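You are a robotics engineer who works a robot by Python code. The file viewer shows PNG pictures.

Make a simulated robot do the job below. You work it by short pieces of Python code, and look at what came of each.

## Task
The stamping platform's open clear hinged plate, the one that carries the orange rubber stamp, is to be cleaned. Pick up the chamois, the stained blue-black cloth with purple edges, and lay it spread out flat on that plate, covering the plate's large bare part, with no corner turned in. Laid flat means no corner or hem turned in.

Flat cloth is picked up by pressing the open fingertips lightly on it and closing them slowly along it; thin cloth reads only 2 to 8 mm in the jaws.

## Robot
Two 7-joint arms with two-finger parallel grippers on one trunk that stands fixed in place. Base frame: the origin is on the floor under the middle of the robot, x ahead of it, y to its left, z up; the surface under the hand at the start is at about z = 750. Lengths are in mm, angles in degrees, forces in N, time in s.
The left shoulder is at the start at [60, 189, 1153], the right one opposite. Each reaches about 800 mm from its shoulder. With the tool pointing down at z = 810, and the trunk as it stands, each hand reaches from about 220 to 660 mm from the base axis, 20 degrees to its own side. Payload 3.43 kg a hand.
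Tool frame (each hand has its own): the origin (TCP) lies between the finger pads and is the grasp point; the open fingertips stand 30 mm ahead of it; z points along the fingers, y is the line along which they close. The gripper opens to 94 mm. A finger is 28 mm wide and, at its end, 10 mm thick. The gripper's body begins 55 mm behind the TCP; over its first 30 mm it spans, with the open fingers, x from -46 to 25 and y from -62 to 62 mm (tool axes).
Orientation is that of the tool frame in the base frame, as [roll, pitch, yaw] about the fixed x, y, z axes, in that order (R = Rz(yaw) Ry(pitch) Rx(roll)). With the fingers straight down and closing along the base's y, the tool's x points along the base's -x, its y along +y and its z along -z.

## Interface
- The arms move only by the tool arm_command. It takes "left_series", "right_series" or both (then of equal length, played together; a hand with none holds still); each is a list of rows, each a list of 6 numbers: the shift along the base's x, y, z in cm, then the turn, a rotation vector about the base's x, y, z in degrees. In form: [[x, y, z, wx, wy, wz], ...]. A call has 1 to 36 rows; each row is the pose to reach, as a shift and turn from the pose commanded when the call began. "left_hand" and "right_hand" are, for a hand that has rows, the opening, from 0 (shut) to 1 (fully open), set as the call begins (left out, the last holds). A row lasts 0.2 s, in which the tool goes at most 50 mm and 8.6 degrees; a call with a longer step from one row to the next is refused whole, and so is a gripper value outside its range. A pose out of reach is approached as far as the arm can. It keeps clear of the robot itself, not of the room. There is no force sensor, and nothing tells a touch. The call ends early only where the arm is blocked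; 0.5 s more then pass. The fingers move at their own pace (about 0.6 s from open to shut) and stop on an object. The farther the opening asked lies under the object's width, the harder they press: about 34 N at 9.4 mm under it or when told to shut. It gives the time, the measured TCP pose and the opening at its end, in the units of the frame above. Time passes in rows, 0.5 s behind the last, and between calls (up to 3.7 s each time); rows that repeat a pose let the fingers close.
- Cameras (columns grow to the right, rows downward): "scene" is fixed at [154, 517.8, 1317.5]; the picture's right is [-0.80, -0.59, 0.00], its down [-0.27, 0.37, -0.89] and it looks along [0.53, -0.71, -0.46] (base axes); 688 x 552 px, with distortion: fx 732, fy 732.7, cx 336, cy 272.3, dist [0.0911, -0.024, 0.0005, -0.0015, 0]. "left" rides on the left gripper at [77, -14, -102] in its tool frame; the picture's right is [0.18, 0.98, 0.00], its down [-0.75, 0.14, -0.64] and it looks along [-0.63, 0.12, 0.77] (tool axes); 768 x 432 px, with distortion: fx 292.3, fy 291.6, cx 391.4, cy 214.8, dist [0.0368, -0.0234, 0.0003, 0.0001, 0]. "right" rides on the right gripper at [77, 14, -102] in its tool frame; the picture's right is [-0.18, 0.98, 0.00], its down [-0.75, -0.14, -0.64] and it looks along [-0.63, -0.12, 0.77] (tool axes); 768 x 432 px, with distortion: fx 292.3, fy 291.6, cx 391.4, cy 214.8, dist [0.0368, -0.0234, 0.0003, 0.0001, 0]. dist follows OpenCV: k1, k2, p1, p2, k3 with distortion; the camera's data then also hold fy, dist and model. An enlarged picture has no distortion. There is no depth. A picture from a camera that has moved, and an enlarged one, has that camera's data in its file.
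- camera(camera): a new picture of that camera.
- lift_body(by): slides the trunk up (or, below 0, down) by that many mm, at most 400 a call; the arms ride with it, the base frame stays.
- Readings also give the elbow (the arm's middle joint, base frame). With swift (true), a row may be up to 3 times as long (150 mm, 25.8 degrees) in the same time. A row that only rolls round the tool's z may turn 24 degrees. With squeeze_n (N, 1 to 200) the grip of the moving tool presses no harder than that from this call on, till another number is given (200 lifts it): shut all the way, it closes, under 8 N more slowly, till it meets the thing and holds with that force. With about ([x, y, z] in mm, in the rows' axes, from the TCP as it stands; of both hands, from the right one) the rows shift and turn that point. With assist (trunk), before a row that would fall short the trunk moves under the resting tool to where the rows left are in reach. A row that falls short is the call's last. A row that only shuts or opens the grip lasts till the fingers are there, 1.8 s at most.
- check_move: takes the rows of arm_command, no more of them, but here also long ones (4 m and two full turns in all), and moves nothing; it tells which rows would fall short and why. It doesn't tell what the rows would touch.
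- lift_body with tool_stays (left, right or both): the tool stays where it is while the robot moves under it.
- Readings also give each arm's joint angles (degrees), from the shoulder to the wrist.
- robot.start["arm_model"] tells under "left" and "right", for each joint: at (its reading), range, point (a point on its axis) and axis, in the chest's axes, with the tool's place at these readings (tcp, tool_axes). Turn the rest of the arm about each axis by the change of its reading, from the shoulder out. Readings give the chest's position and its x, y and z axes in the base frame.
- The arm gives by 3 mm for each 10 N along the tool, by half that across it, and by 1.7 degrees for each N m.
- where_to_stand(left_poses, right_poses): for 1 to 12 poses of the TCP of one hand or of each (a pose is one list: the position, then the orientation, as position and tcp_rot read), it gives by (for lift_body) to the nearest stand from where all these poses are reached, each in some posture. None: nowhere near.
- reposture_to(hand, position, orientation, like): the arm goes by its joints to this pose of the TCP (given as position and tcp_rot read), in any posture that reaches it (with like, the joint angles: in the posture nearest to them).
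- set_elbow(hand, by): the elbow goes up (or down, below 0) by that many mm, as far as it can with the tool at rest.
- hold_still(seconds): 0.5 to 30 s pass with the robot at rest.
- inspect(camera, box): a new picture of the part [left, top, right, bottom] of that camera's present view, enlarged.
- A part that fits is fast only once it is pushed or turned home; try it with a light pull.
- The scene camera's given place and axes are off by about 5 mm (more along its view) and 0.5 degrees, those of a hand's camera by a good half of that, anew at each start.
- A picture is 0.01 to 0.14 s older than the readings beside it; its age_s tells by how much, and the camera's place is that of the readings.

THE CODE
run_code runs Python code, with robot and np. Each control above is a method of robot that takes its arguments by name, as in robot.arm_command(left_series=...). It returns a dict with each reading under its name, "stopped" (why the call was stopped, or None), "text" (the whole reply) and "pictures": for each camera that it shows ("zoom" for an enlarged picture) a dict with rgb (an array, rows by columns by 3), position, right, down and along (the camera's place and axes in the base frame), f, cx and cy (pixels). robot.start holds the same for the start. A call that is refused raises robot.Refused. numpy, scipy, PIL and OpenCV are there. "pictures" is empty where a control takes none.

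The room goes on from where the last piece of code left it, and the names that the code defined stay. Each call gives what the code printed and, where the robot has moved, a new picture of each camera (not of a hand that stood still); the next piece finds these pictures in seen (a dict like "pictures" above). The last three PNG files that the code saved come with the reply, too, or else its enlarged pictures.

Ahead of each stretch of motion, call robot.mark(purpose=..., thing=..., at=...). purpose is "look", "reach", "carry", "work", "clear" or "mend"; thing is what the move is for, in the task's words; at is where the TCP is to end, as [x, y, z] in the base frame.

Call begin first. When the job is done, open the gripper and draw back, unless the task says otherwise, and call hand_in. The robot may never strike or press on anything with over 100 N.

Request:
begin()

```text
The code runs in /workdir/runs/start0.
clock: 0.0
left_position: [533.6, 133.5, 1039.5]
left_tcp_rot: [179.9, 0.0, -179.9]
left_grip_width: 94.0
left_joint angles: [-6.8, 41.0, -1.1, 85.2, 0.0, 54.8, 6.8]
left_elbow: [288.1, 162.6, 1371.8]
right_position: [479.5, -203.9, 1055.5]
right_tcp_rot: [179.9, -0.1, 180.0]
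right_grip_width: 94.1
right_joint angles: [2.1, 16.5, 26.9, 83.3, 0.0, 53.2, -2.1]
right_elbow: [240.4, -195.8, 1396.6]
trunk travel left (down, up): [-725.0, 265.0]
chest position: [2.3, -0.1, 1153.3]
chest axes: [[1.0, -0.0002, -0.0021], [0.0002, 1.0, 0.0002], [0.0021, -0.0002, 1.0]]
at 0 s; pictures: scene, right, left
```

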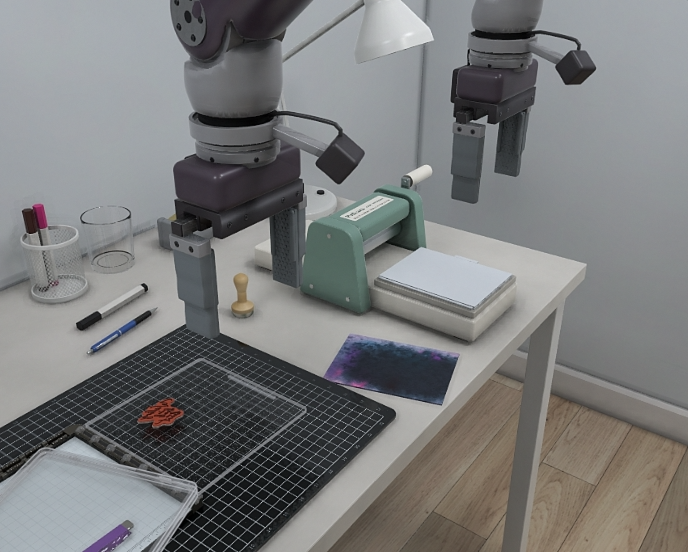

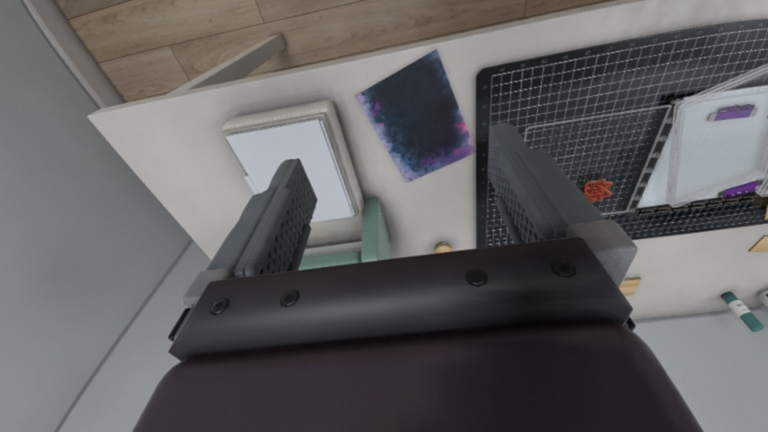

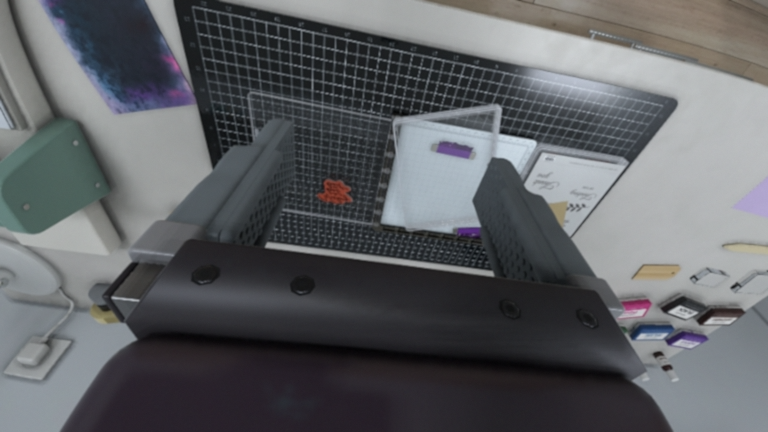

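```python
import numpy as np, cv2
from PIL import Image
print(robot.start.keys())
for k,v in robot.start['pictures'].items():
    print(k,{a:b for a,b in v.items() if a!='rgb'})
print(robot.start['arm_model'])
z1=robot.inspect(camera='scene',box=[300,310,480,430]);Image.fromarray(z1['pictures']['zoom']['rgb']).save('a.png')
z2=robot.inspect(camera='scene',box=[40,330,340,540]);Image.fromarray(z2['pictures']['zoom']['rgb']).save('b.png')
z3=robot.inspect(camera='right',box=[330,30,500,200]);Image.fromarray(z3['pictures']['zoom']['rgb']).save('c.png')
print({a:b for a,b in z1['pictures']['zoom'].items() if a!='rgb'}, z1['pictures']['zoom']['rgb'].shape)
```

```text
dict_keys(['stopped', 'text', 'clock', 'left_position', 'left_tcp_rot', 'left_grip_width', 'left_joint angles', 'left_elbow', 'right_position', 'right_tcp_rot', 'right_grip_width', 'right_joint angles', 'right_elbow', 'trunk travel left (down, up)', 'chest position', 'chest axes', 'pictures', 'arm_model'])
scene {'position': array([ 154. ,  517.8, 1317.5]), 'right': array([-0.8045, -0.5939,  0.    ]), 'down': array([-0.2731,  0.37  , -0.888 ]), 'along': array([ 0.5274, -0.7144, -0.4599]), 'f': 732.0, 'cx': 336.0, 'cy': 272.3, 'fy': 732.7, 'dist': array([ 0.0911, -0.024 ,  0.0005, -0.0015,  0.    ]), 'model': 'radial', 'age_s': 0.055}
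right {'position': array([ 402.9, -190.5, 1159.1]), 'right': array([ 0.1854,  0.9826, -0.0012]), 'down': array([ 0.7535, -0.1414,  0.642 ]), 'along': array([ 0.6307, -0.12  , -0.7667]), 'f': 292.3, 'cx': 391.4, 'cy': 214.8, 'fy': 291.6, 'dist': array([ 0.0368, -0.0234,  0.0003,  0.0001,  0.    ]), 'model': 'radial', 'age_s': 0.032}
left {'position': array([ 456.1,  117.4, 1140.3]), 'right': array([-0.1837,  0.983 ,  0.0023]), 'down': array([0.7551, 0.1396, 0.6406]), 'along': array([ 0.6294,  0.1194, -0.7679]), 'f': 292.3, 'cx': 391.4, 'cy': 214.8, 'fy': 291.6, 'dist': array([ 0.0368, -0.0234,  0.0003,  0.0001,  0.    ]), 'model': 'radial', 'age_s': 0.021}
{'left': {'at': [-6.79, 41.01, -1.11, 85.18, -0.01, 54.84, 6.79], 'range': [[-129.0, 129.0], [-18.0, 155.0], [-26.0, 95.0], [2.0, 147.0], [-164.0, 164.0], [-115.0, 55.0], [-172.0, 172.0]], 'point': [[57.8, 189.0, -99.5], [57.6, 189.1, 0.5], [160.8, 176.8, 120.5], [288.2, 161.6, 220.3], [378.3, 150.9, 199.1], [528.0, 133.0, 93.7], [528.2, 133.0, 23.7]], 'axis': [[-0.0021, 0.0002, 1.0], [0.1183, 0.993, 0.0], [0.1183, 0.993, 0.0], [0.1183, 0.993, 0.0], [-0.8137, 0.0969, 0.5731], [0.1184, 0.993, 0.0002], [-0.0033, 0.0001, 1.0]], 'slides': [False, False, False, False, False, False, False], 'tcp': [528.7, 133.0, -111.3], 'tool_axes': [[-1.0, 0.0002, -0.0033], [0.0002, 1.0, -0.0001], [0.0033, -0.0001, -1.0]]}, 'right': {'at': [2.07, 16.54, 26.9, 83.26, 0.0, 53.24, -2.05], 'range': [[-129.0, 129.0], [-18.0, 155.0], [-26.0, 95.0], [2.0, 147.0], [-164.0, 164.0], [-115.0, 55.0], [-172.0, 172.0]], 'point': [[57.8, -188.6, -99.4], [57.6, -188.6, 0.6], [102.5, -190.2, 152.8], [236.6, -195.0, 244.5], [326.7, -198.3, 220.8], [474.3, -203.6, 111.2], [474.5, -203.6, 41.2]], 'axis': [[0.0021, -0.0002, -1.0], [0.036, 0.9994, -0.0001], [0.036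, 0.9994, -0.0001], [0.036, 0.9994, -0.0001], [0.8024, -0.029, -0.5961], [0.036, 0.9994, -0.0001], [0.0031, -0.0002, -1.0]], 'slides': [False, False, False, False, False, False, False], 'tcp': [474.9, -203.7, -93.8], 'tool_axes': [[-1.0, 0.0002, -0.0031], [0.0002, 1.0, -0.0002], [0.0031, -0.0002, -1.0]]}}
{'position': array([ 154. ,  517.8, 1317.5]), 'right': array([-0.8045, -0.5939,  0.    ]), 'down': array([-0.2731,  0.37  , -0.888 ]), 'along': array([ 0.5274, -0.7144, -0.4599]), 'f': 2803.8, 'cx': 137.8, 'cy': -98.4, 'age_s': 0.055} (548, 688, 3)
at 0 s; pictures: a.png, b.png, c.png
```

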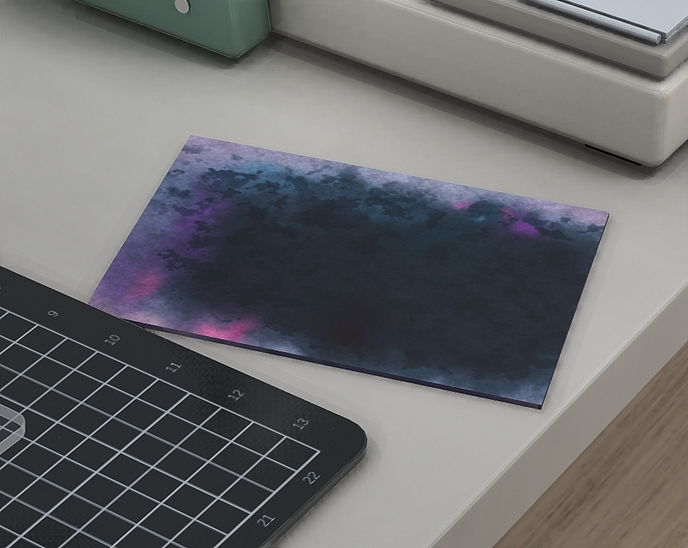

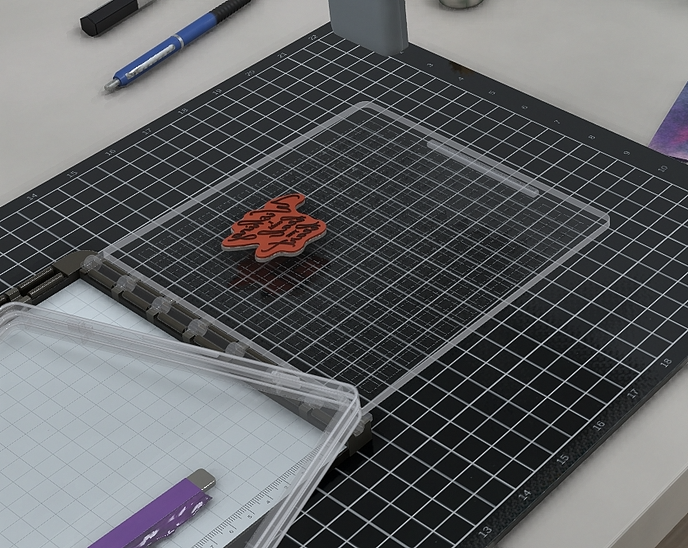

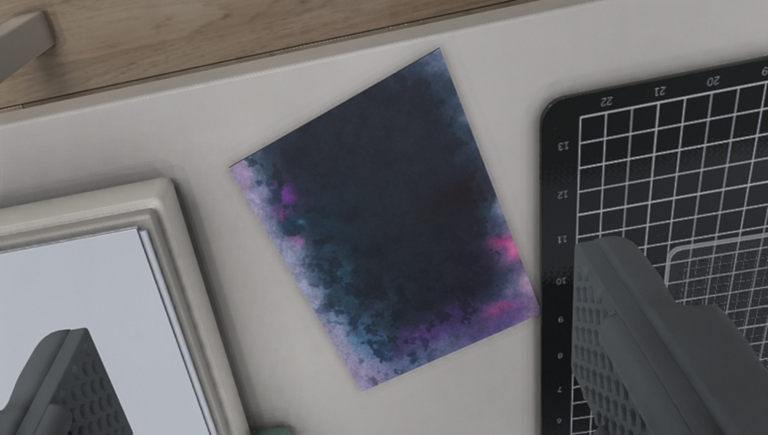

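```python
z4=robot.inspect(camera='left',box=[220,60,460,250]);Image.fromarray(z4['pictures']['zoom']['rgb']).save('a.png')
z5=robot.inspect(camera='right',box=[490,70,730,250]);Image.fromarray(z5['pictures']['zoom']['rgb']).save('b.png')
z6=robot.inspect(camera='left',box=[20,0,260,140]);Image.fromarray(z6['pictures']['zoom']['rgb']).save('c.png')
for z in (z1,z2,z3,z4,z5,z6):
    print({a:b for a,b in z['pictures']['zoom'].items() if a in('f','cx','cy','position')}, z['pictures']['zoom']['rgb'].shape)
```

```text
{'position': array([ 154. ,  517.8, 1317.5]), 'f': 2803.8, 'cx': 137.8, 'cy': -98.4} (548, 688, 3)
{'position': array([ 154. ,  517.8, 1317.5]), 'f': 1705.0, 'cx': 678.3, 'cy': -97.6} (548, 688, 3)
{'position': array([ 402.9, -190.5, 1159.1]), 'f': 754.6, 'cx': 323.6, 'cy': 473.3} (435, 768, 3)
{'position': array([ 456.1,  117.4, 1140.3]), 'f': 672.6, 'cx': 500.5, 'cy': 354.1} (435, 768, 3)
{'position': array([ 402.9, -190.5, 1159.1]), 'f': 704.6, 'cx': -142.2, 'cy': 350.4} (435, 768, 3)
{'position': array([ 456.1,  117.4, 1140.3]), 'f': 839.1, 'cx': 1128.1, 'cy': 647.5} (435, 768, 3)
at 0 s; pictures: a.png, b.png, c.png
```

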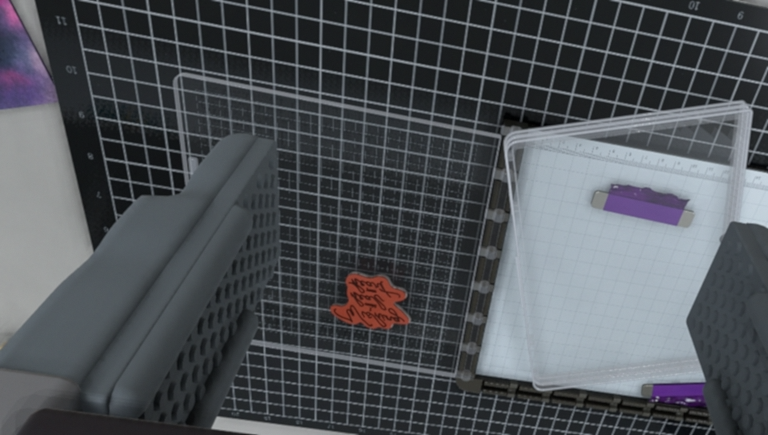

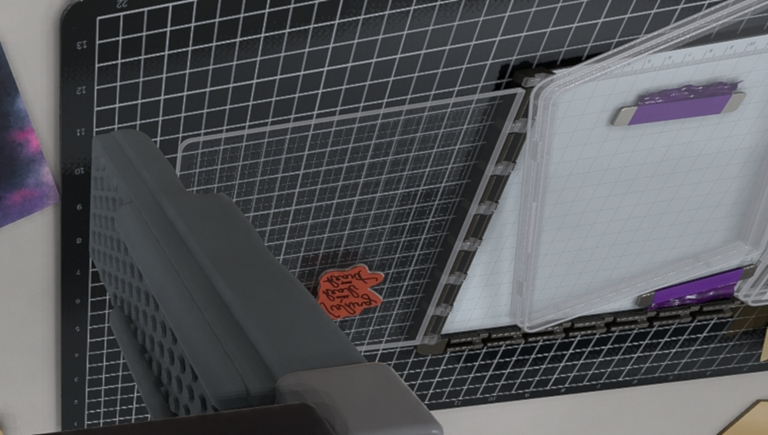

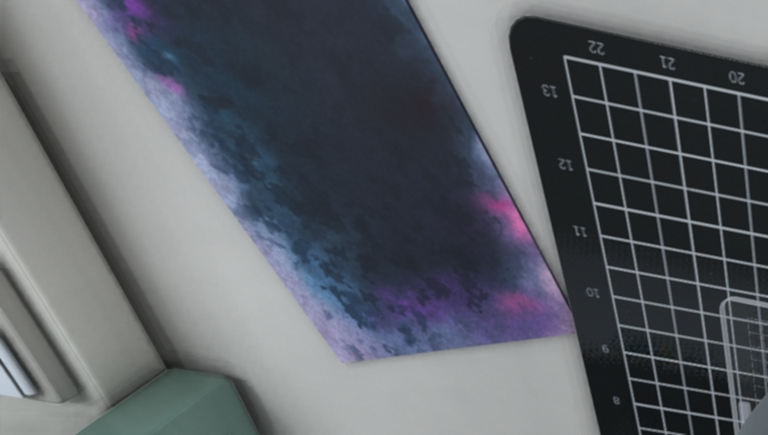

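```python
def P(z): 
    return z['pictures']['zoom'] if 'pictures' in z else z
def ray(p,u,v):
    p=P(p)
    if 'dist' in p and p.get('dist') is not None:
        K=np.array([[p['f'],0,p['cx']],[0,p.get('fy',p['f']),p['cy']],[0,0,1.]])
        x,y=cv2.undistortPoints(np.array([[[u,v]]],float),K,np.array(p['dist'],float))[0,0]
    else:
        x,y=(u-p['cx'])/p['f'],(v-p['cy'])/p['f']
    d=np.array(p['along'])+x*np.array(p['right'])+y*np.array(p['down'])
    return np.array(p['position'],float),d/np.linalg.norm(d)
def onz(p,u,v,z):
    o,d=ray(p,u,v); return o+d*(z-o[2])/d[2]
def tri(*obs):
    A=np.zeros((3,3));b=np.zeros(3);rs=[]
    for p,u,v in obs:
        o,d=ray(p,u,v);M=np.eye(3)-np.outer(d,d);A+=M;b+=M@o;rs.append((o,M))
    x=np.linalg.solve(A,b)
    return x.round(1),[round(float(np.linalg.norm(M@(x-o))),1) for o,M in rs]
def proj(p,X):
    p=P(p);X=np.atleast_2d(X)-p['position']
    c=np.stack([X@p['right'],X@p['down'],X@p['along']],1)
    if 'dist' in p and p.get('dist') is not None:
        K=np.array([[p['f'],0,p['cx']],[0,p.get('fy',p['f']),p['cy']],[0,0,1.]])
        return cv2.projectPoints(c,np.zeros(3),np.zeros(3),K,np.array(p['dist'],float))[0][:,0]
    return c[:,:2]/c[:,2:]*p['f']+[p['cx'],p['cy']]
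np.set_printoptions(suppress=True,precision=1)
print('A',tri((z1,191,136),(z3,363,391),(z6,343,363)))
print('B',tri((z1,609,213),(z3,229,167)))
print('C',tri((z1,541,405),(z3,440,48)))
print('D',tri((z1,87,305),(z3,539,315),(z6,575,333)))
print('P2',tri((z2,612,219),(z4,175,73),(z5,181,140)))
print('Hn',tri((z2,362,412),(z4,502,137),(z5,524,90)))
print('Hf',tri((z2,97,255),(z4,455,375),(z5,420,345)))
print('mat grid corner',tri((z1,320,452),(z3,580,117),(z6,565,56),(z5,97,17)))
print('stamp tip',tri((z2,222,243),(z4,410,321),(z5,382,299)))
for z in (755,760,765):
    print(z,'P1',onz(z2,365,99,z),'P2',onz(z2,614,219,z), onz(z4,175,73,z),onz(z5,181,140,z))
for z in (750,753):
  print(z,[onz(z3,*q,z) for q in [(363,391),(229,167),(440,48),(539,315)]])
  print(z,[onz(z1,*q,z) for q in [(191,136),(609,213),(541,405),(87,305)]])
```

```text
A (array([ 671.5, -216.1,  753.2]), [0.5, 1.8, 1.5])
B (array([ 521.2, -264.3,  752.5]), [1.1, 1.1])
C (array([ 486.1, -150.8,  752.8]), [1.3, 1.3])
D (array([ 636.3, -105.3,  754.6]), [0.6, 2.1, 1.5])
P2 (array([605.1, -35.4, 761.5]), [0.8, 2.0, 1.3])
Hn (array([605.2, 144.9, 768.2]), [1.1, 2.6, 2.7])
Hf (array([791.1, 145.6, 767.3]), [0.1, 2.6, 2.6])
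mat grid corner (array([528.2, -84.8, 755.7]), [0.8, 1.9, 2.8, 1.6])
stamp tip (array([742.4, 106.5, 771.2]), [1.3, 2.1, 1.1])
755 P1 [798. -45. 755.] P2 [610.5 -43.4 755. ] [605.8 -36.7 755. ] [609.7 -33.3 755. ]
760 P1 [792.3 -40.  760. ] P2 [606.4 -38.4 760. ] [603.8 -34.7 760. ] [607.1 -35.3 760. ]
765 P1 [786.5 -35.  765. ] P2 [602.4 -33.4 765. ] [601.9 -32.7 765. ] [604.6 -37.2 765. ]
750 [array([ 675.8, -216.5,  750. ]), array([ 523. , -264.5,  750. ]), array([ 487.9, -150.2,  750. ]), array([ 641.3, -104.2,  750. ])]
750 [array([ 673.9, -220.3,  750. ]), array([ 521.7, -267.7,  750. ]), array([ 486.3, -154.2,  750. ]), array([ 639.4, -110.3,  750. ])]
753 [array([ 673.8, -216.4,  753. ]), array([ 522.1, -264. ,  753. ]), array([ 487.3, -150.5,  753. ]), array([ 639.6, -104.9,  753. ])]
753 [array([ 671.1, -216.4,  753. ]), array([ 519.7, -263.6,  753. ]), array([ 484.6, -150.6,  753. ]), array([ 636.9, -107. ,  753. ])]
at 0 s; pictures: none, as the robot has not moved
```

```python
def ortho(p,x0,x1,y0,y1,zf,s=3,grid=True):
    # image: up = +x, left = +y
    p=P(p)
    xs=np.arange(x1,x0,-1/s); ys=np.arange(y1,y0,-1/s)
    X,Y=np.meshgrid(xs,ys,indexing='ij')
    Z=zf(X,Y) if callable(zf) else np.full_like(X,zf)
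    uv=proj(p,np.stack([X,Y,Z],-1).reshape(-1,3)).reshape(X.shape+(2,)).astype(np.float32)
    im=cv2.remap(np.ascontiguousarray(p['rgb']),uv[...,0],uv[...,1],cv2.INTER_CUBIC)
    if grid:
        for x in range(int(np.ceil(x0/50)*50),int(x1),50):
            r=int((x1-x)*s); cv2.line(im,(0,r),(12,r),(255,255,0),1); cv2.putText(im,str(x),(14,r+4),0,0.4,(255,255,0),1)
            for y in range(int(np.ceil(y0/50)*50),int(y1),50):
                cv2.drawMarker(im,(int((y1-y)*s),r),(255,255,0),cv2.MARKER_CROSS,7,1)
        for y in range(int(np.ceil(y0/50)*50),int(y1),50):
            c=int((y1-y)*s); cv2.putText(im,str(y),(c-10,12),0,0.4,(255,255,0),1)
    return im
Image.fromarray(ortho(z2,570,830,-80,190,lambda X,Y:762+(Y+36)/181*6)).save('a.png')
Image.fromarray(ortho(robot.start['pictures']['scene'],450,900,-400,300,755,s=1.5)).save('b.png')
z7=robot.inspect(camera='scene',box=[190,350,320,450]);Image.fromarray(z7['pictures']['zoom']['rgb']).save('c.png')
for q in [(222,243),(258,258),(327,228),(300,195),(270,200),(240,220),(296,253)]: print(onz(z2,*q,771))
for q in [(332,308),(347,275),(385,278),(410,321),(385,331),(405,295)]: print(onz(z4,*q,771))
```

```text
[744.1 104.9 771. ]
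[720.5 102.  771. ]
[710.5  65.2 771. ]
[742.2  54.5 771. ]
[751.6  66.7 771. ]
[751.2  87.1 771. ]
[708.3  88.1 771. ]
[739.6  55.4 771. ]
[711.1  64.3 771. ]
[708.9  88.8 771. ]
[741.  108.3 771. ]
[752.8  92.1 771. ]
[720.  102.9 771. ]
at 0 s; pictures: a.png, b.png, c.png
```

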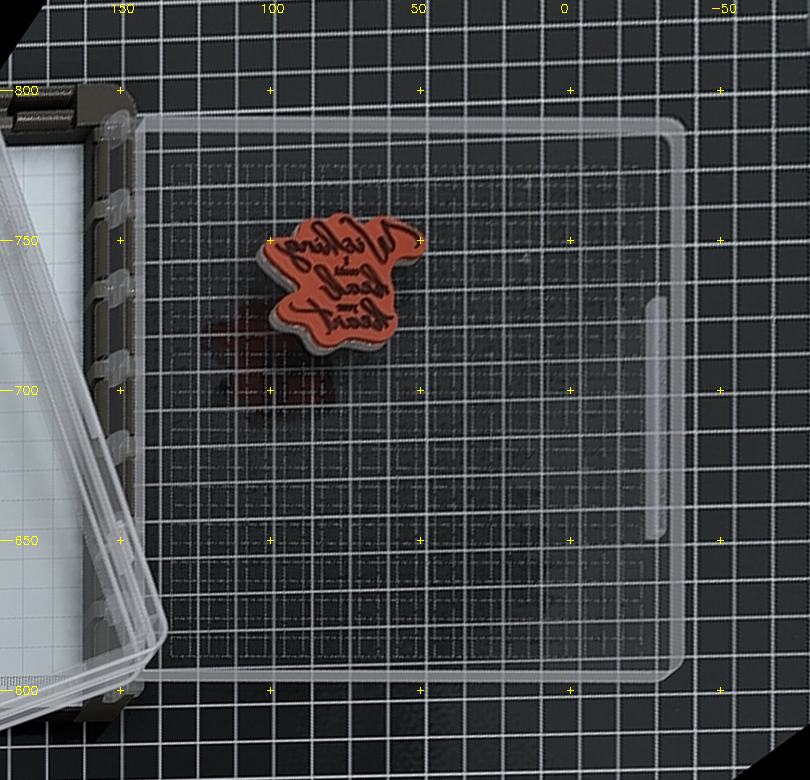

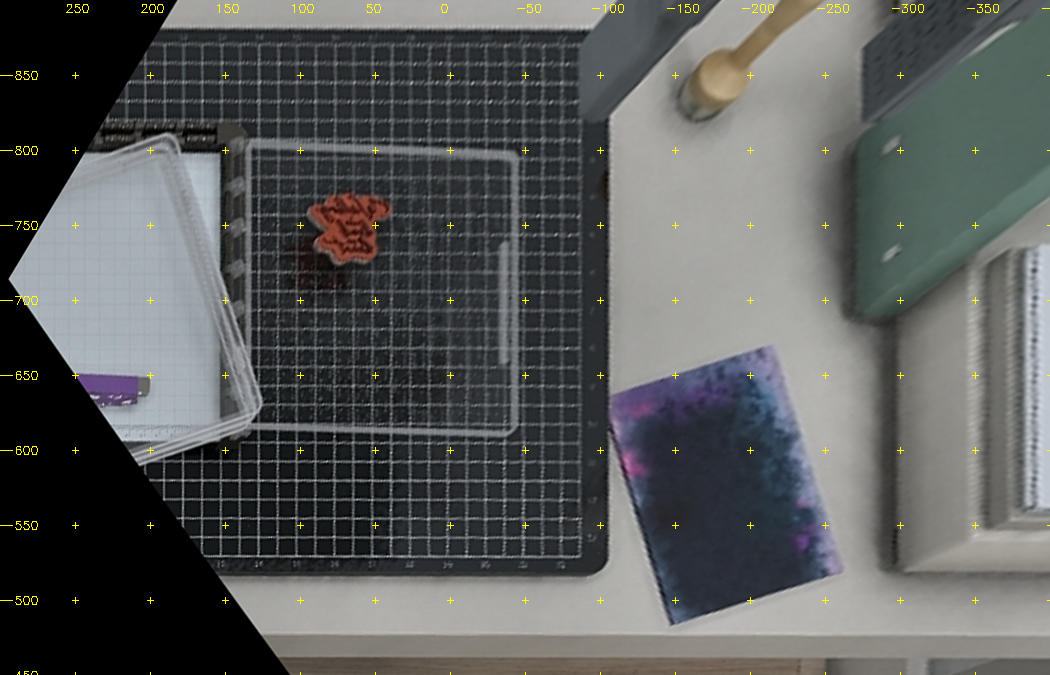

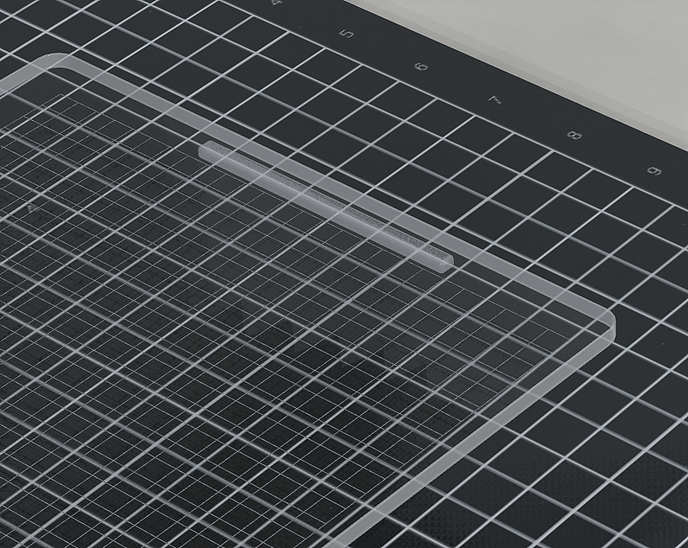

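```python
from scipy.spatial.transform import Rotation as Rot
S=robot.start
cmd={h:[np.array(S[h+'_position'],float),Rot.from_euler('xyz',S[h+'_tcp_rot'],degrees=True)] for h in('left','right')}
R0=Rot.from_euler('xyz',[180,0,180],degrees=True)
def RZ(a): return Rot.from_euler('z',a,degrees=True)
def RX(a): return Rot.from_euler('x',a,degrees=True)
def rows_of(h,poses):
    p0,r0=cmd[h]
    return [list(map(float,np.r_[(np.array(p)-p0)/10,(r*r0.inv()).as_rotvec(degrees=True)])) for p,r in poses]
def ease(t): return t*t*(3-2*t)
def line(h,p1,r1,n,start=None):
    p0,r0=start or cmd[h]; rv=(r1*r0.inv()).as_rotvec()
    return [(p0+(np.array(p1,float)-p0)*ease((i+1)/n),Rot.from_rotvec(rv*ease((i+1)/n))*r0) for i in range(n)]
def go(right=None,left=None,**kw):
    a={}
    if right: a['right_series']=rows_of('right',right)
    if left: a['left_series']=rows_of('left',left)
    r=robot.arm_command(**a,**kw)
    if right: cmd['right']=[np.array(right[-1][0],float),right[-1][1]]
    if left: cmd['left']=[np.array(left[-1][0],float),left[-1][1]]
    print('stopped',r['stopped'],'| cmd',cmd['right'][0],'meas',r['right_position'],r['right_tcp_rot'],'w',r['right_grip_width'],'t',r['clock'])
    return r
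u=np.array([np.cos(np.radians(17.5)),np.sin(np.radians(17.5)),0])
mid=np.array([503.8,-207.4,0]); G=mid+32*u
Rg=RZ(-72.5)*R0
print(G)
pr=line('right',G+[0,0,812],Rg,14); pl=line('left',[570,330,1040],cmd['left'][1],14)
print(robot.check_move(right_series=rows_of('right',pr),left_series=rows_of('left',pl))['text'])
print(robot.where_to_stand(right_poses=[[*(G+[0,0,780]),*Rg.as_euler('xyz',degrees=True)],[660,130,950,180,0,180],[660,0,792,180,0,180]])['text'])
print('leaning plates corner',tri((z2,358,392),(z4,506,139),(z5,534,88)))
```

```text
[ 534.3 -197.8    0. ]
left hand would fall short: row 5, 6, 7, 8, 9, 10, 11, 12, 13, 14 (row 5: joint 6 at its end (1 is at the shoulder); short by 10.0 mm and 0.0 degrees; the last pose is in reach with the trunk moved by 100.0 mm; with assist the robot looks for a place from which the rows are in reach)
by: None
leaning plates corner (array([603.4, 145.2, 777.3]), [3.3, 4.3, 2.8])
at 0 s; pictures: scene
```

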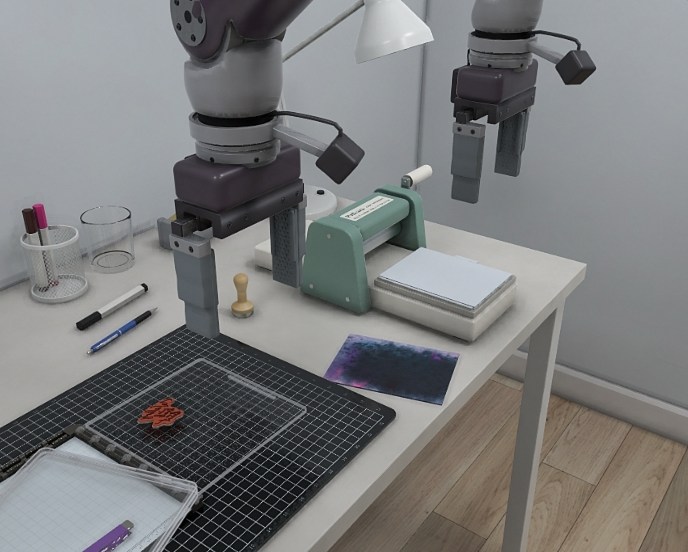

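```python
for p in [[*(G+[0,0,780]),*Rg.as_euler('xyz',degrees=True)],[660,130,950,180,0,180],[660,110,900,180,0,180],[660,60,840,180,0,180],[660,0,792,180,0,180],[650,0,792,180,0,180]]:
    print(np.round(p),robot.where_to_stand(right_poses=[p])['text'], '| left:',robot.where_to_stand(left_poses=[p])['text'])
from scipy.optimize import least_squares
def fk(h,q,chest=None):
    m=S['arm_model'][h]; p=np.array(m['tcp'],float); R=np.array(m['tool_axes']).T
    pts=[np.array(x,float) for x in m['point']]
    for j in range(6,-1,-1):
        r=Rot.from_rotvec(np.array(m['axis'][j])/np.linalg.norm(m['axis'][j])*np.radians(q[j]-m['at'][j])).as_matrix();c=np.array(m['point'][j])
        p=r@(p-c)+c;R=r@R
        for k in range(j+1,7): pts[k]=r@(pts[k]-c)+c
    c=np.array(S['chest position']) if chest is None else chest; A=np.array(S['chest axes']).T
    return A@p+c,A@R,[A@x+c for x in pts]
def ik(h,p,r,dz=0,q0=None):
    m=S['arm_model'][h];lo,hi=np.array(m['range']).T
    q0=np.clip(np.array(m['at'] if q0 is None else q0),lo+.1,hi-.1)
    def f(q):
        P_,R_,_=fk(h,q,np.array(S['chest position'])+[0,0,dz])
        return np.r_[P_-p,5*Rot.from_matrix(R_@r.as_matrix().T).as_rotvec(degrees=True),0.001*(q-q0)]
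    s=least_squares(f,q0,bounds=(lo,hi));return s.x.round(0),np.linalg.norm(s.fun[:3]).round(1),(np.linalg.norm(s.fun[3:6])/5).round(1)
print(fk('right',S['right_joint angles'])[0])
for dz in (0,100,200):
  for p in ([534,-198,780],[660,130,950],[660,110,900],[660,60,840],[660,0,792],[660,-30,792]):
    print(dz,p,ik('right',np.array(p),R0,dz),ik('left',np.array(p),R0,dz)[1:])
```

```text
[ 534. -198.  780. -180.    0.  108.] by: -100.0 | left: by: None
[660 130 950 180   0 180] by: None | left: by: None
[660 110 900 180   0 180] by: None | left: by: None
[660  60 840 180   0 180] by: None | left: by: None
[660   0 792 180   0 180] by: None | left: by: None
[650   0 792 180   0 180] by: None | left: by: None
[ 476.9 -204.1 1058.6]
0 [534, -198, 780] (array([ 1., 62., 28., 58., -0., 33., -1.]), np.float64(0.0), np.float64(0.0)) (np.float64(27.6), np.float64(4.9))
0 [660, 130, 950] (array([-28.,  80., -12.,  45.,  -0.,  55.,  28.]), np.float64(56.3), np.float64(12.6)) (np.float64(22.7), np.float64(5.9))
0 [660, 110, 900] (array([-26.,  86., -12.,  41.,  -0.,  55.,  26.]), np.float64(51.1), np.float64(10.8)) (np.float64(19.9), np.float64(4.9))
0 [660, 60, 840] (array([-23.,  93., -12.,  36.,  -0.,  55.,  23.]), np.float64(42.5), np.float64(8.2)) (np.float64(23.2), np.float64(5.0))
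0 [660, 0, 792] (array([-17.,  99., -12.,  31.,  -0.,  55.,  17.]), np.float64(36.1), np.float64(6.4)) (np.float64(36.0), np.float64(6.4))
0 [660, -30, 792] (array([-15.,  99., -12.,  33.,  -0.,  55.,  15.]), np.float64(31.1), np.float64(5.6)) (np.float64(41.9), np.float64(7.2))
100 [534, -198, 780] (array([ 1., 84., 20., 44., -0., 31., -1.]), np.float64(0.0), np.float64(0.0)) (np.float64(53.5), np.float64(6.6))
100 [660, 130, 950] (array([-28.,  94., -12.,  33.,  -0.,  55.,  28.]), np.float64(59.5), np.float64(10.9)) (np.float64(17.8), np.float64(4.0))
100 [660, 110, 900] (array([-26., 100., -12.,  27.,  -0.,  55.,  26.]), np.float64(61.0), np.float64(9.8)) (np.float64(21.4), np.float64(4.2))
100 [660, 60, 840] (array([-23., 108., -12.,  21.,  -0.,  55.,  23.]), np.float64(61.6), np.float64(8.2)) (np.float64(36.8), np.float64(5.5))
100 [660, 0, 792] (array([-17., 113., -12.,  20.,  -0.,  52.,  17.]), np.float64(61.5), np.float64(7.6)) (np.float64(61.3), np.float64(7.5))
100 [660, -30, 792] (array([-15., 113., -12.,  20.,  -0.,  52.,  15.]), np.float64(55.8), np.float64(6.9)) (np.float64(67.9), np.float64(8.3))
200 [534, -198, 780] (array([  1., 128., -12.,  20.,  -0.,  44.,  -1.]), np.float64(5.2), np.float64(0.6)) (np.float64(92.5), np.float64(9.8))
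200 [660, 130, 950] (array([-28., 107., -12.,  20.,  -0.,  55.,  28.]), np.float64(80.3), np.float64(10.2)) (np.float64(27.5), np.float64(4.4))
200 [660, 110, 900] (array([-26., 112., -12.,  20.,  -0.,  50.,  26.]), np.float64(87.3), np.float64(10.6)) (np.float64(42.9), np.float64(5.4))
200 [660, 60, 840] (array([-23., 117., -12.,  20.,   0.,  45.,  23.]), np.float64(93.2), np.float64(10.6)) (np.float64(68.7), np.float64(8.0))
200 [660, 0, 792] (array([-17., 121., -12.,  20.,   0.,  41.,  17.]), np.float64(98.8), np.float64(10.5)) (np.float64(98.7), np.float64(10.5))
200 [660, -30, 792] (array([-15., 122., -12.,  20.,   0.,  41.,  15.]), np.float64(93.2), np.float64(10.0)) (np.float64(105.3), np.float64(11.2))
at 0 s; pictures: scene
```

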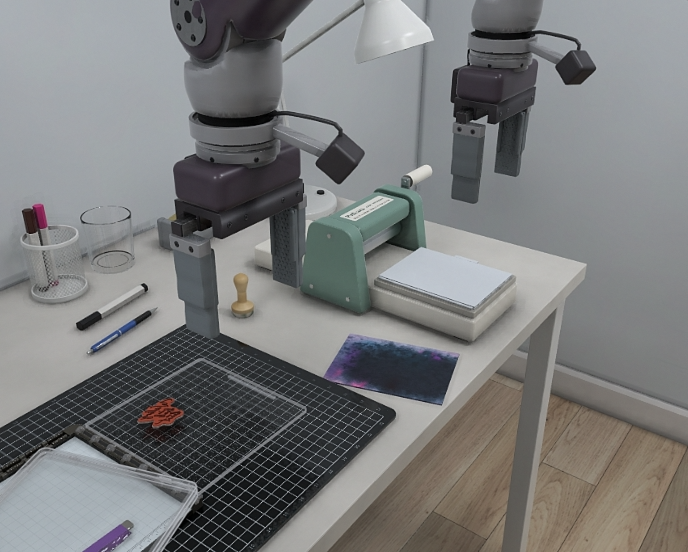

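```python
def RY(a): return Rot.from_euler('y',a,degrees=True)
def Rt(t,yaw=0,roll=0): return RZ(yaw)*RX(roll)*RY(-t)*R0
print(Rt(20).as_matrix()[:,2].round(2)*100)
for dz in (-150,-100,-50,0,50):
    out=[]
    for tip in ([660,130,910],[660,110,870],[660,60,810],[660,10,765],[660,-15,765]):
        for t in range(10,45,2):
            r=Rt(t);p=np.array(tip)-30*r.as_matrix()[:,2]
            q,e,a=ik('right',p,r,dz)
            if e<0.3 and a<0.1: break
        out.append((t,[int(x) for x in q]))
    print(dz,out)
    r=Rt(20,-72.5);print('  pick',ik('right',G+[0,0,752]-30*r.as_matrix()[:,2],r,dz))
za=robot.inspect(camera='scene',box=[430,110,550,215]);Image.fromarray(za['pictures']['zoom']['rgb']).save('a.png')
zb=robot.inspect(camera='scene',box=[160,200,330,345]);Image.fromarray(zb['pictures']['zoom']['rgb']).save('b.png')
zc=robot.inspect(camera='right',box=[220,100,600,280]);Image.fromarray(zc['pictures']['zoom']['rgb']).save('c.png')
```

```text
[ 34.   0. -94.]
-150 [(32, [-34, 69, -12, 43, -21, 55, 42]), (28, [-31, 64, 4, 35, -18, 54, 39]), (20, [-26, 67, 5, 36, -10, 54, 30]), (14, [-20, 75, -3, 40, -6, 55, 23]), (14, [-18, 68, 7, 39, -5, 53, 20])]
  pick (array([ -9.,  32.,  43.,  62., -29.,  44., 103.]), np.float64(0.0), np.float64(0.0))
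-100 [(30, [-33, 67, 3, 33, -20, 53, 42]), (26, [-31, 69, 4, 33, -17, 52, 39]), (18, [-25, 76, 2, 32, -9, 55, 30]), (14, [-20, 79, 3, 33, -6, 53, 23]), (12, [-17, 78, 3, 33, -4, 54, 20])]
  pick (array([ -9.,  37.,  47.,  56., -31.,  40., 105.]), np.float64(0.0), np.float64(0.0))
-50 [(28, [-33, 73, 2, 30, -19, 52, 42]), (24, [-31, 79, 0, 29, -15, 53, 38]), (18, [-25, 84, -1, 28, -10, 52, 30]), (14, [-20, 90, -2, 27, -6, 52, 23]), (12, [-17, 89, -1, 28, -4, 53, 20])]
  pick (array([ -9.,  45.,  49.,  50., -33.,  38., 108.]), np.float64(0.0), np.float64(0.0))
0 [(26, [-33, 85, -5, 25, -17, 54, 40]), (24, [-31, 87, -3, 26, -16, 50, 38]), (20, [-26, 91, -2, 27, -12, 47, 32]), (16, [-20, 105, -12, 20, -7, 51, 24]), (14, [-18, 100, -7, 23, -5, 50, 21])]
  pick (array([ -9.,  54.,  49.,  42., -35.,  36., 110.]), np.float64(0.0), np.float64(0.0))
50 [(28, [-33, 89, -3, 25, -21, 47, 44]), (26, [-31, 97, -7, 22, -18, 47, 41]), (24, [-26, 98, -2, 25, -17, 39, 37]), (22, [-21, 105, -5, 23, -13, 37, 30]), (20, [-18, 101, -2, 25, -11, 36, 26])]
  pick (array([ -9.,  79.,   8.,  70., 134., -28., -57.]), np.float64(0.0), np.float64(0.0))
at 0 s; pictures: a.png, b.png, c.png
```

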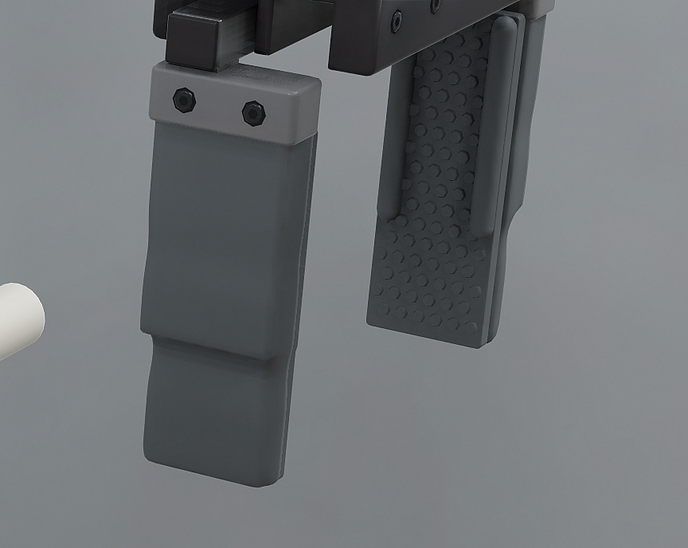

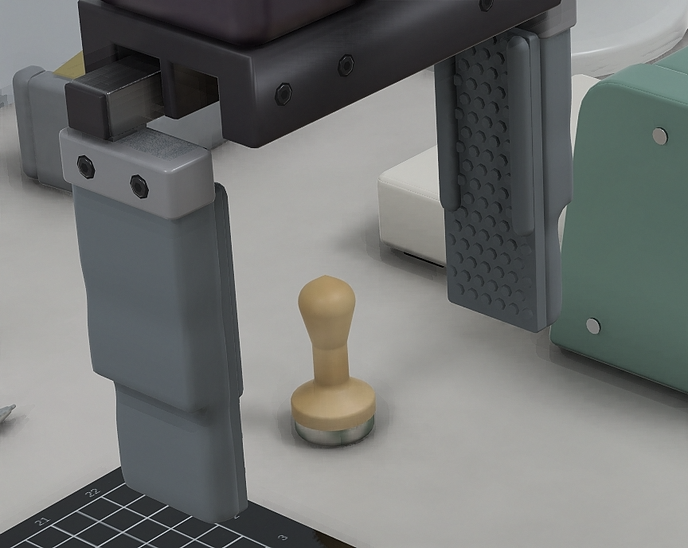

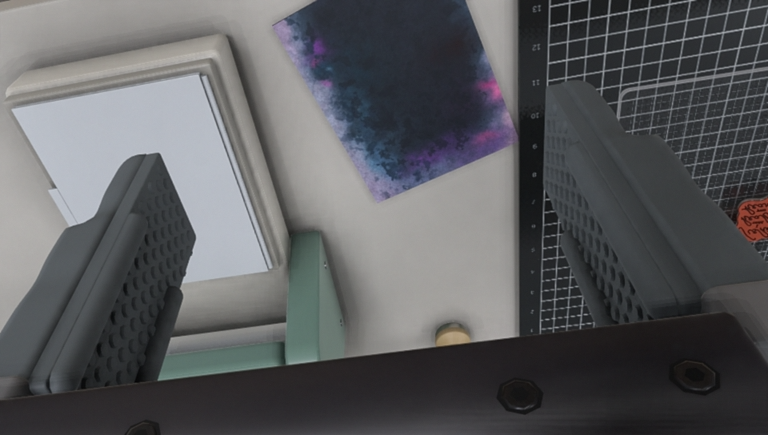

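```python
def tcp_for(tip,r): return np.array(tip,float)-30*r.as_matrix()[:,2]
for dz in (-75,-50,-25):
  for t in (16,18):
    out=[]
    for tip in ([658,120,890],[658,110,870],[658,85,835],[658,55,800],[658,30,775],[658,10,765],[658,-15,765]):
        for ro in range(0,50,4):
            r=Rt(t,0,ro)
            q,e,a=ik('right',tcp_for(tip,r),r,dz)
            if e<0.3 and a<0.1: break
        out.append((ro,int(q[3]),int(q[5])))
    print(dz,t,out)
print(Rt(16,0,20).as_matrix()[:,2]*100)
r=Rt(16,-72.5)
print(robot.where_to_stand(right_poses=[[*tcp_for(G+[0,0,756],r),*r.as_euler('xyz',degrees=True)],[*tcp_for([658,10,768],Rt(16)),*Rt(16).as_euler('xyz',degrees=True)]])['text'])
```

```text
-75 16 [(20, 33, 52), (16, 32, 52), (8, 30, 54), (0, 35, 55), (0, 32, 49), (0, 35, 46), (0, 39, 43)]
-75 18 [(16, 34, 51), (12, 32, 52), (4, 30, 54), (0, 32, 50), (0, 35, 45), (0, 38, 41), (0, 41, 38)]
-50 16 [(16, 29, 54), (12, 30, 55), (8, 29, 53), (0, 30, 55), (0, 30, 49), (0, 33, 45), (0, 36, 42)]
-50 18 [(12, 29, 54), (8, 30, 55), (4, 29, 52), (0, 30, 49), (0, 33, 44), (0, 36, 41), (0, 39, 37)]
-25 16 [(16, 29, 52), (12, 26, 54), (8, 27, 52), (4, 27, 50), (0, 26, 50), (0, 29, 45), (0, 34, 41)]
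-25 18 [(12, 29, 51), (8, 26, 54), (4, 27, 52), (0, 27, 49), (0, 30, 44), (0, 33, 40), (0, 36, 37)]
[ 27.6  32.9 -90.3]
by: None
at 0 s; pictures: scene
```

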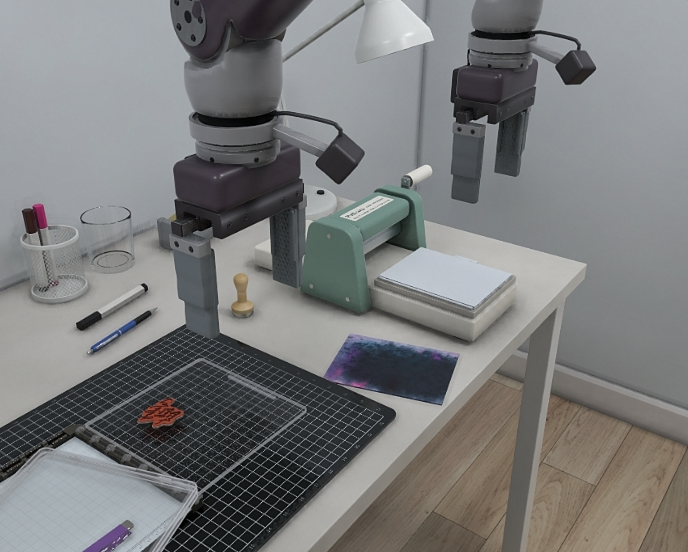

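```python
def pose(tip,t,yaw=0,roll=0):
    r=Rt(t,yaw,roll); return (tcp_for(tip,r),r)
for t in (16,18,20):
  for ro in (16,24):
    pr=[pose(G+[0,0,790],t,-72.5),pose(G+[0,0,756],t,-72.5),pose(G+[20,0,900],t,-72.5),pose([630,-40,920],t,-20,ro/2),pose([658,115,900],t,0,ro),pose([658,110,870],t,0,ro),pose([658,85,835],t,0,ro*.7),pose([658,55,800],t,0,ro*.4),pose([658,30,775],t),pose([658,10,768],t),pose([658,-15,768],t)]
    pl=[(np.array([485,395,1030.]),cmd['left'][1])]*len(pr)
    print(t,ro,robot.check_move(right_series=rows_of('right',pr),left_series=rows_of('left',pl))['text'])
```

```text
16 16 every row is in reach
16 24 every row is in reach
18 16 every row is in reach
18 24 every row is in reach
20 16 every row is in reach
20 24 every row is in reach
at 0 s; pictures: scene
```

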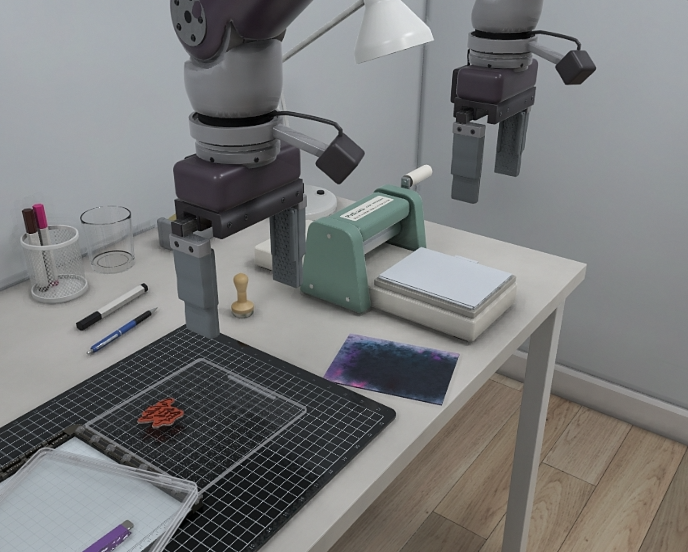

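```python
for t in (10,12,14):
  for ro in (20,28):
    pr=[pose(G+[0,0,790],t,-72.5),pose(G+[0,0,756],t,-72.5),pose(G+[20,0,900],t,-72.5),pose([630,-40,920],t,-20,ro/2),pose([660,115,900],t,0,ro),pose([660,110,870],t,0,ro),pose([660,85,835],t,0,ro*.7),pose([660,55,800],t,0,ro*.4),pose([660,30,775],t),pose([660,10,768],t),pose([660,-15,768],t)]
    pl=[(np.array([485,395,1030.]),cmd['left'][1])]*len(pr)
    print(t,ro,robot.check_move(right_series=rows_of('right',pr),left_series=rows_of('left',pl))['text'])
```

```text
10 20 right hand would fall short: row 5, 6, 7, 8, 9, 10, 11 (row 5: joint 6 at its end (1 is at the shoulder); short by 28.0 mm and 4.0 degrees; no clear posture reaches the last pose from here; it does with the tool turned by [21.0, -21.0, 4.0] degrees about the base axes; with assist the robot looks for a place from which the rows are in reach)
10 28 right hand would fall short: row 7, 8, 9, 10, 11 (row 7: joint 6 at its end (1 is at the shoulder); short by 19.0 mm and 4.0 degrees; no clear posture reaches the last pose from here; it does with the tool turned by [21.0, -21.0, 4.0] degrees about the base axes; with assist the robot looks for a place from which the rows are in reach)
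12 20 right hand would fall short: row 5, 7, 8, 9, 10 (row 5: joint 6 at its end (1 is at the shoulder); short by 8.0 mm and 1.0 degrees; the last pose is in reach with the trunk moved by -50.0 mm; with assist the robot looks for a place from which the rows are in reach)
12 28 right hand would fall short: row 8, 9, 10, 11 (row 8: joint 6 at its end (1 is at the shoulder); short by 11.0 mm and 2.0 degrees; the last pose is in reach with the trunk moved by -50.0 mm; with assist the robot looks for a place from which the rows are in reach)
14 20 right hand would fall short: row 9, 10 (row 9: joint 6 at its end (1 is at the shoulder); short by 33.0 mm and 8.0 degrees; another posture of the arm reaches the last pose; with assist the robot looks for a place from which the rows are in reach)
14 28 right hand would fall short: row 9 (row 9: joint 6 at its end (1 is at the shoulder); short by 22.0 mm and 8.0 degrees; another posture of the arm reaches the last pose; with assist the robot looks for a place from which the rows are in reach)
at 0 s; pictures: scene
```

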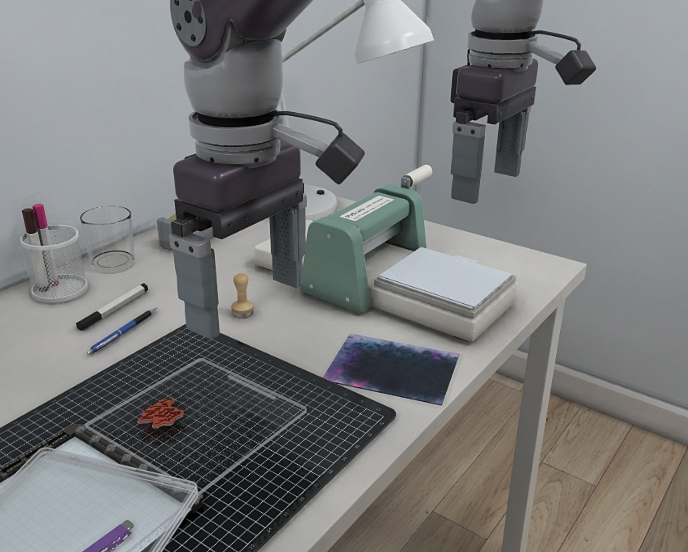

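```python
T=17
pg=pose(G+[0,0,776],T,-72.5)
pr=line('right',*pg,14); pl=line('left',[485,395,1030],cmd['left'][1],14)
c=robot.check_move(right_series=rows_of('right',pr),left_series=rows_of('left',pl))['text'];print(c)
if 'every row' in c:
    robot.mark(purpose='reach',thing='chamois',at=[float(x) for x in pg[0]])
    r=go(right=pr,left=pl,right_hand=0.43)
    print(r['text'])
```

```text
every row is in reach
stopped None | cmd [ 531.7 -189.4  804.7] meas [528.9, -188.2, 806.4] [179.9, 16.7, 107.6] w 40.2 t 3.8
clock: 3.8
left_position: [482.6, 394.6, 1029.6]
left_tcp_rot: [179.9, -0.1, -179.9]
left_grip_width: 94.0
left_joint angles: [25.9, 39.3, 1.7, 86.3, 0.0, 52.6, -26.0]
left_elbow: [265.6, 290.4, 1372.1]
right_position: [528.9, -188.2, 806.4]
right_tcp_rot: [179.9, 16.7, 107.6]
right_grip_width: 40.2
right_joint angles: [-7.0, 50.5, 41.2, 56.3, -31.6, 32.8, 106.3]
right_elbow: [337.2, -157.1, 1215.6]
left joints allow a turn about the tool's z of: [140.0, -190.0]
right joints allow a turn about the tool's z of: [70.0, -280.0]
trunk travel left (down, up): [-725.0, 265.0]
chest position: [2.4, 0.3, 1152.5]
chest axes: [[1.0, 0.0, -0.0022], [0.0, 1.0, -0.0007], [0.0022, 0.0007, 1.0]]
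at 4 s; pictures: scene, right, left
```

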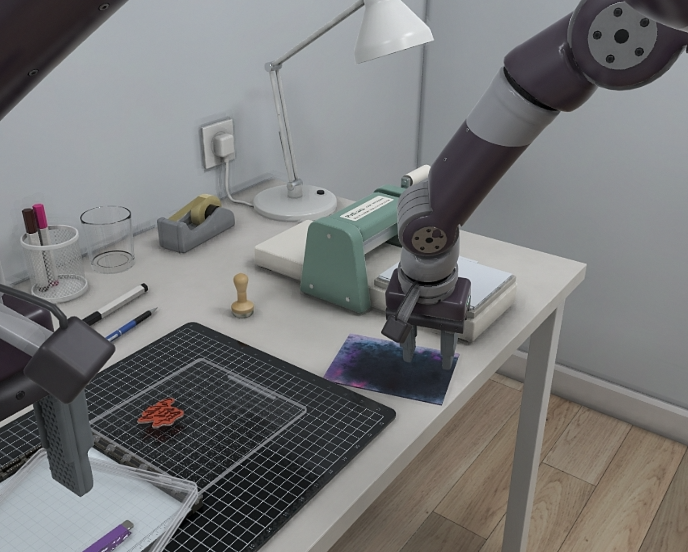

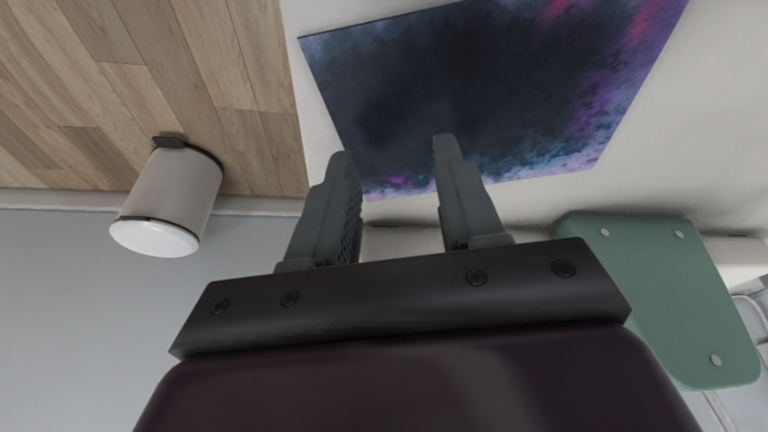

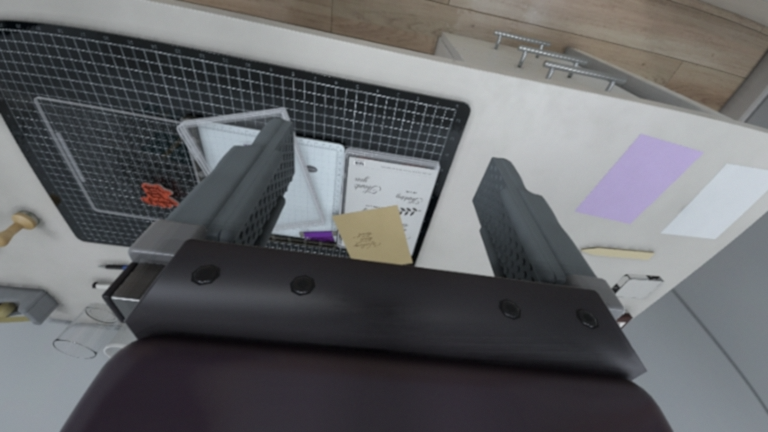

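```python
pR=seen['right']
zr=robot.inspect(camera='right',box=[270,10,500,220]);Image.fromarray(zr['pictures']['zoom']['rgb']).save('a.png')
zr2=robot.inspect(camera='right',box=[480,0,720,200]);Image.fromarray(zr2['pictures']['zoom']['rgb']).save('b.png')
zs=robot.inspect(camera='scene',box=[360,310,480,410]);Image.fromarray(zs['pictures']['zoom']['rgb']).save('c.png')
print(fk('right',r['right_joint angles'],np.array(r['chest position']))[0])
print(pR['position'])
print('C',tri((pR,298,38),(z1,541,405),(z3,440,48)),'B',tri((pR,367,201),(z1,609,213),(z3,229,167)),'A',tri((pR,592,168),(z1,191,136),(z3,363,391)))
for z in (750,752,754): print(z,[onz(pR,*q,z) for q in [(298,38),(367,201),(592,168)]])
```

```text
[ 527.5 -189.5  807.2]
[514.2 -86.8 881.4]
C (array([ 488. , -151.9,  750.7]), [2.5, 2.6, 1.6]) B (array([ 523.4, -265.6,  750.2]), [2.5, 2.6, 1.1]) A (array([ 672.7, -216. ,  753.2]), [1.2, 1.6, 0.9])
750 [array([ 490.5, -152.4,  750. ]), array([ 525.9, -265.3,  750. ]), array([ 677.3, -218.2,  750. ])]
752 [array([ 490.8, -151.4,  752. ]), array([ 525.7, -262.6,  752. ]), array([ 674.8, -216.2,  752. ])]
754 [array([ 491.2, -150.4,  754. ]), array([ 525.6, -259.8,  754. ]), array([ 672.3, -214.2,  754. ])]
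at 4 s; pictures: a.png, b.png, c.png
```

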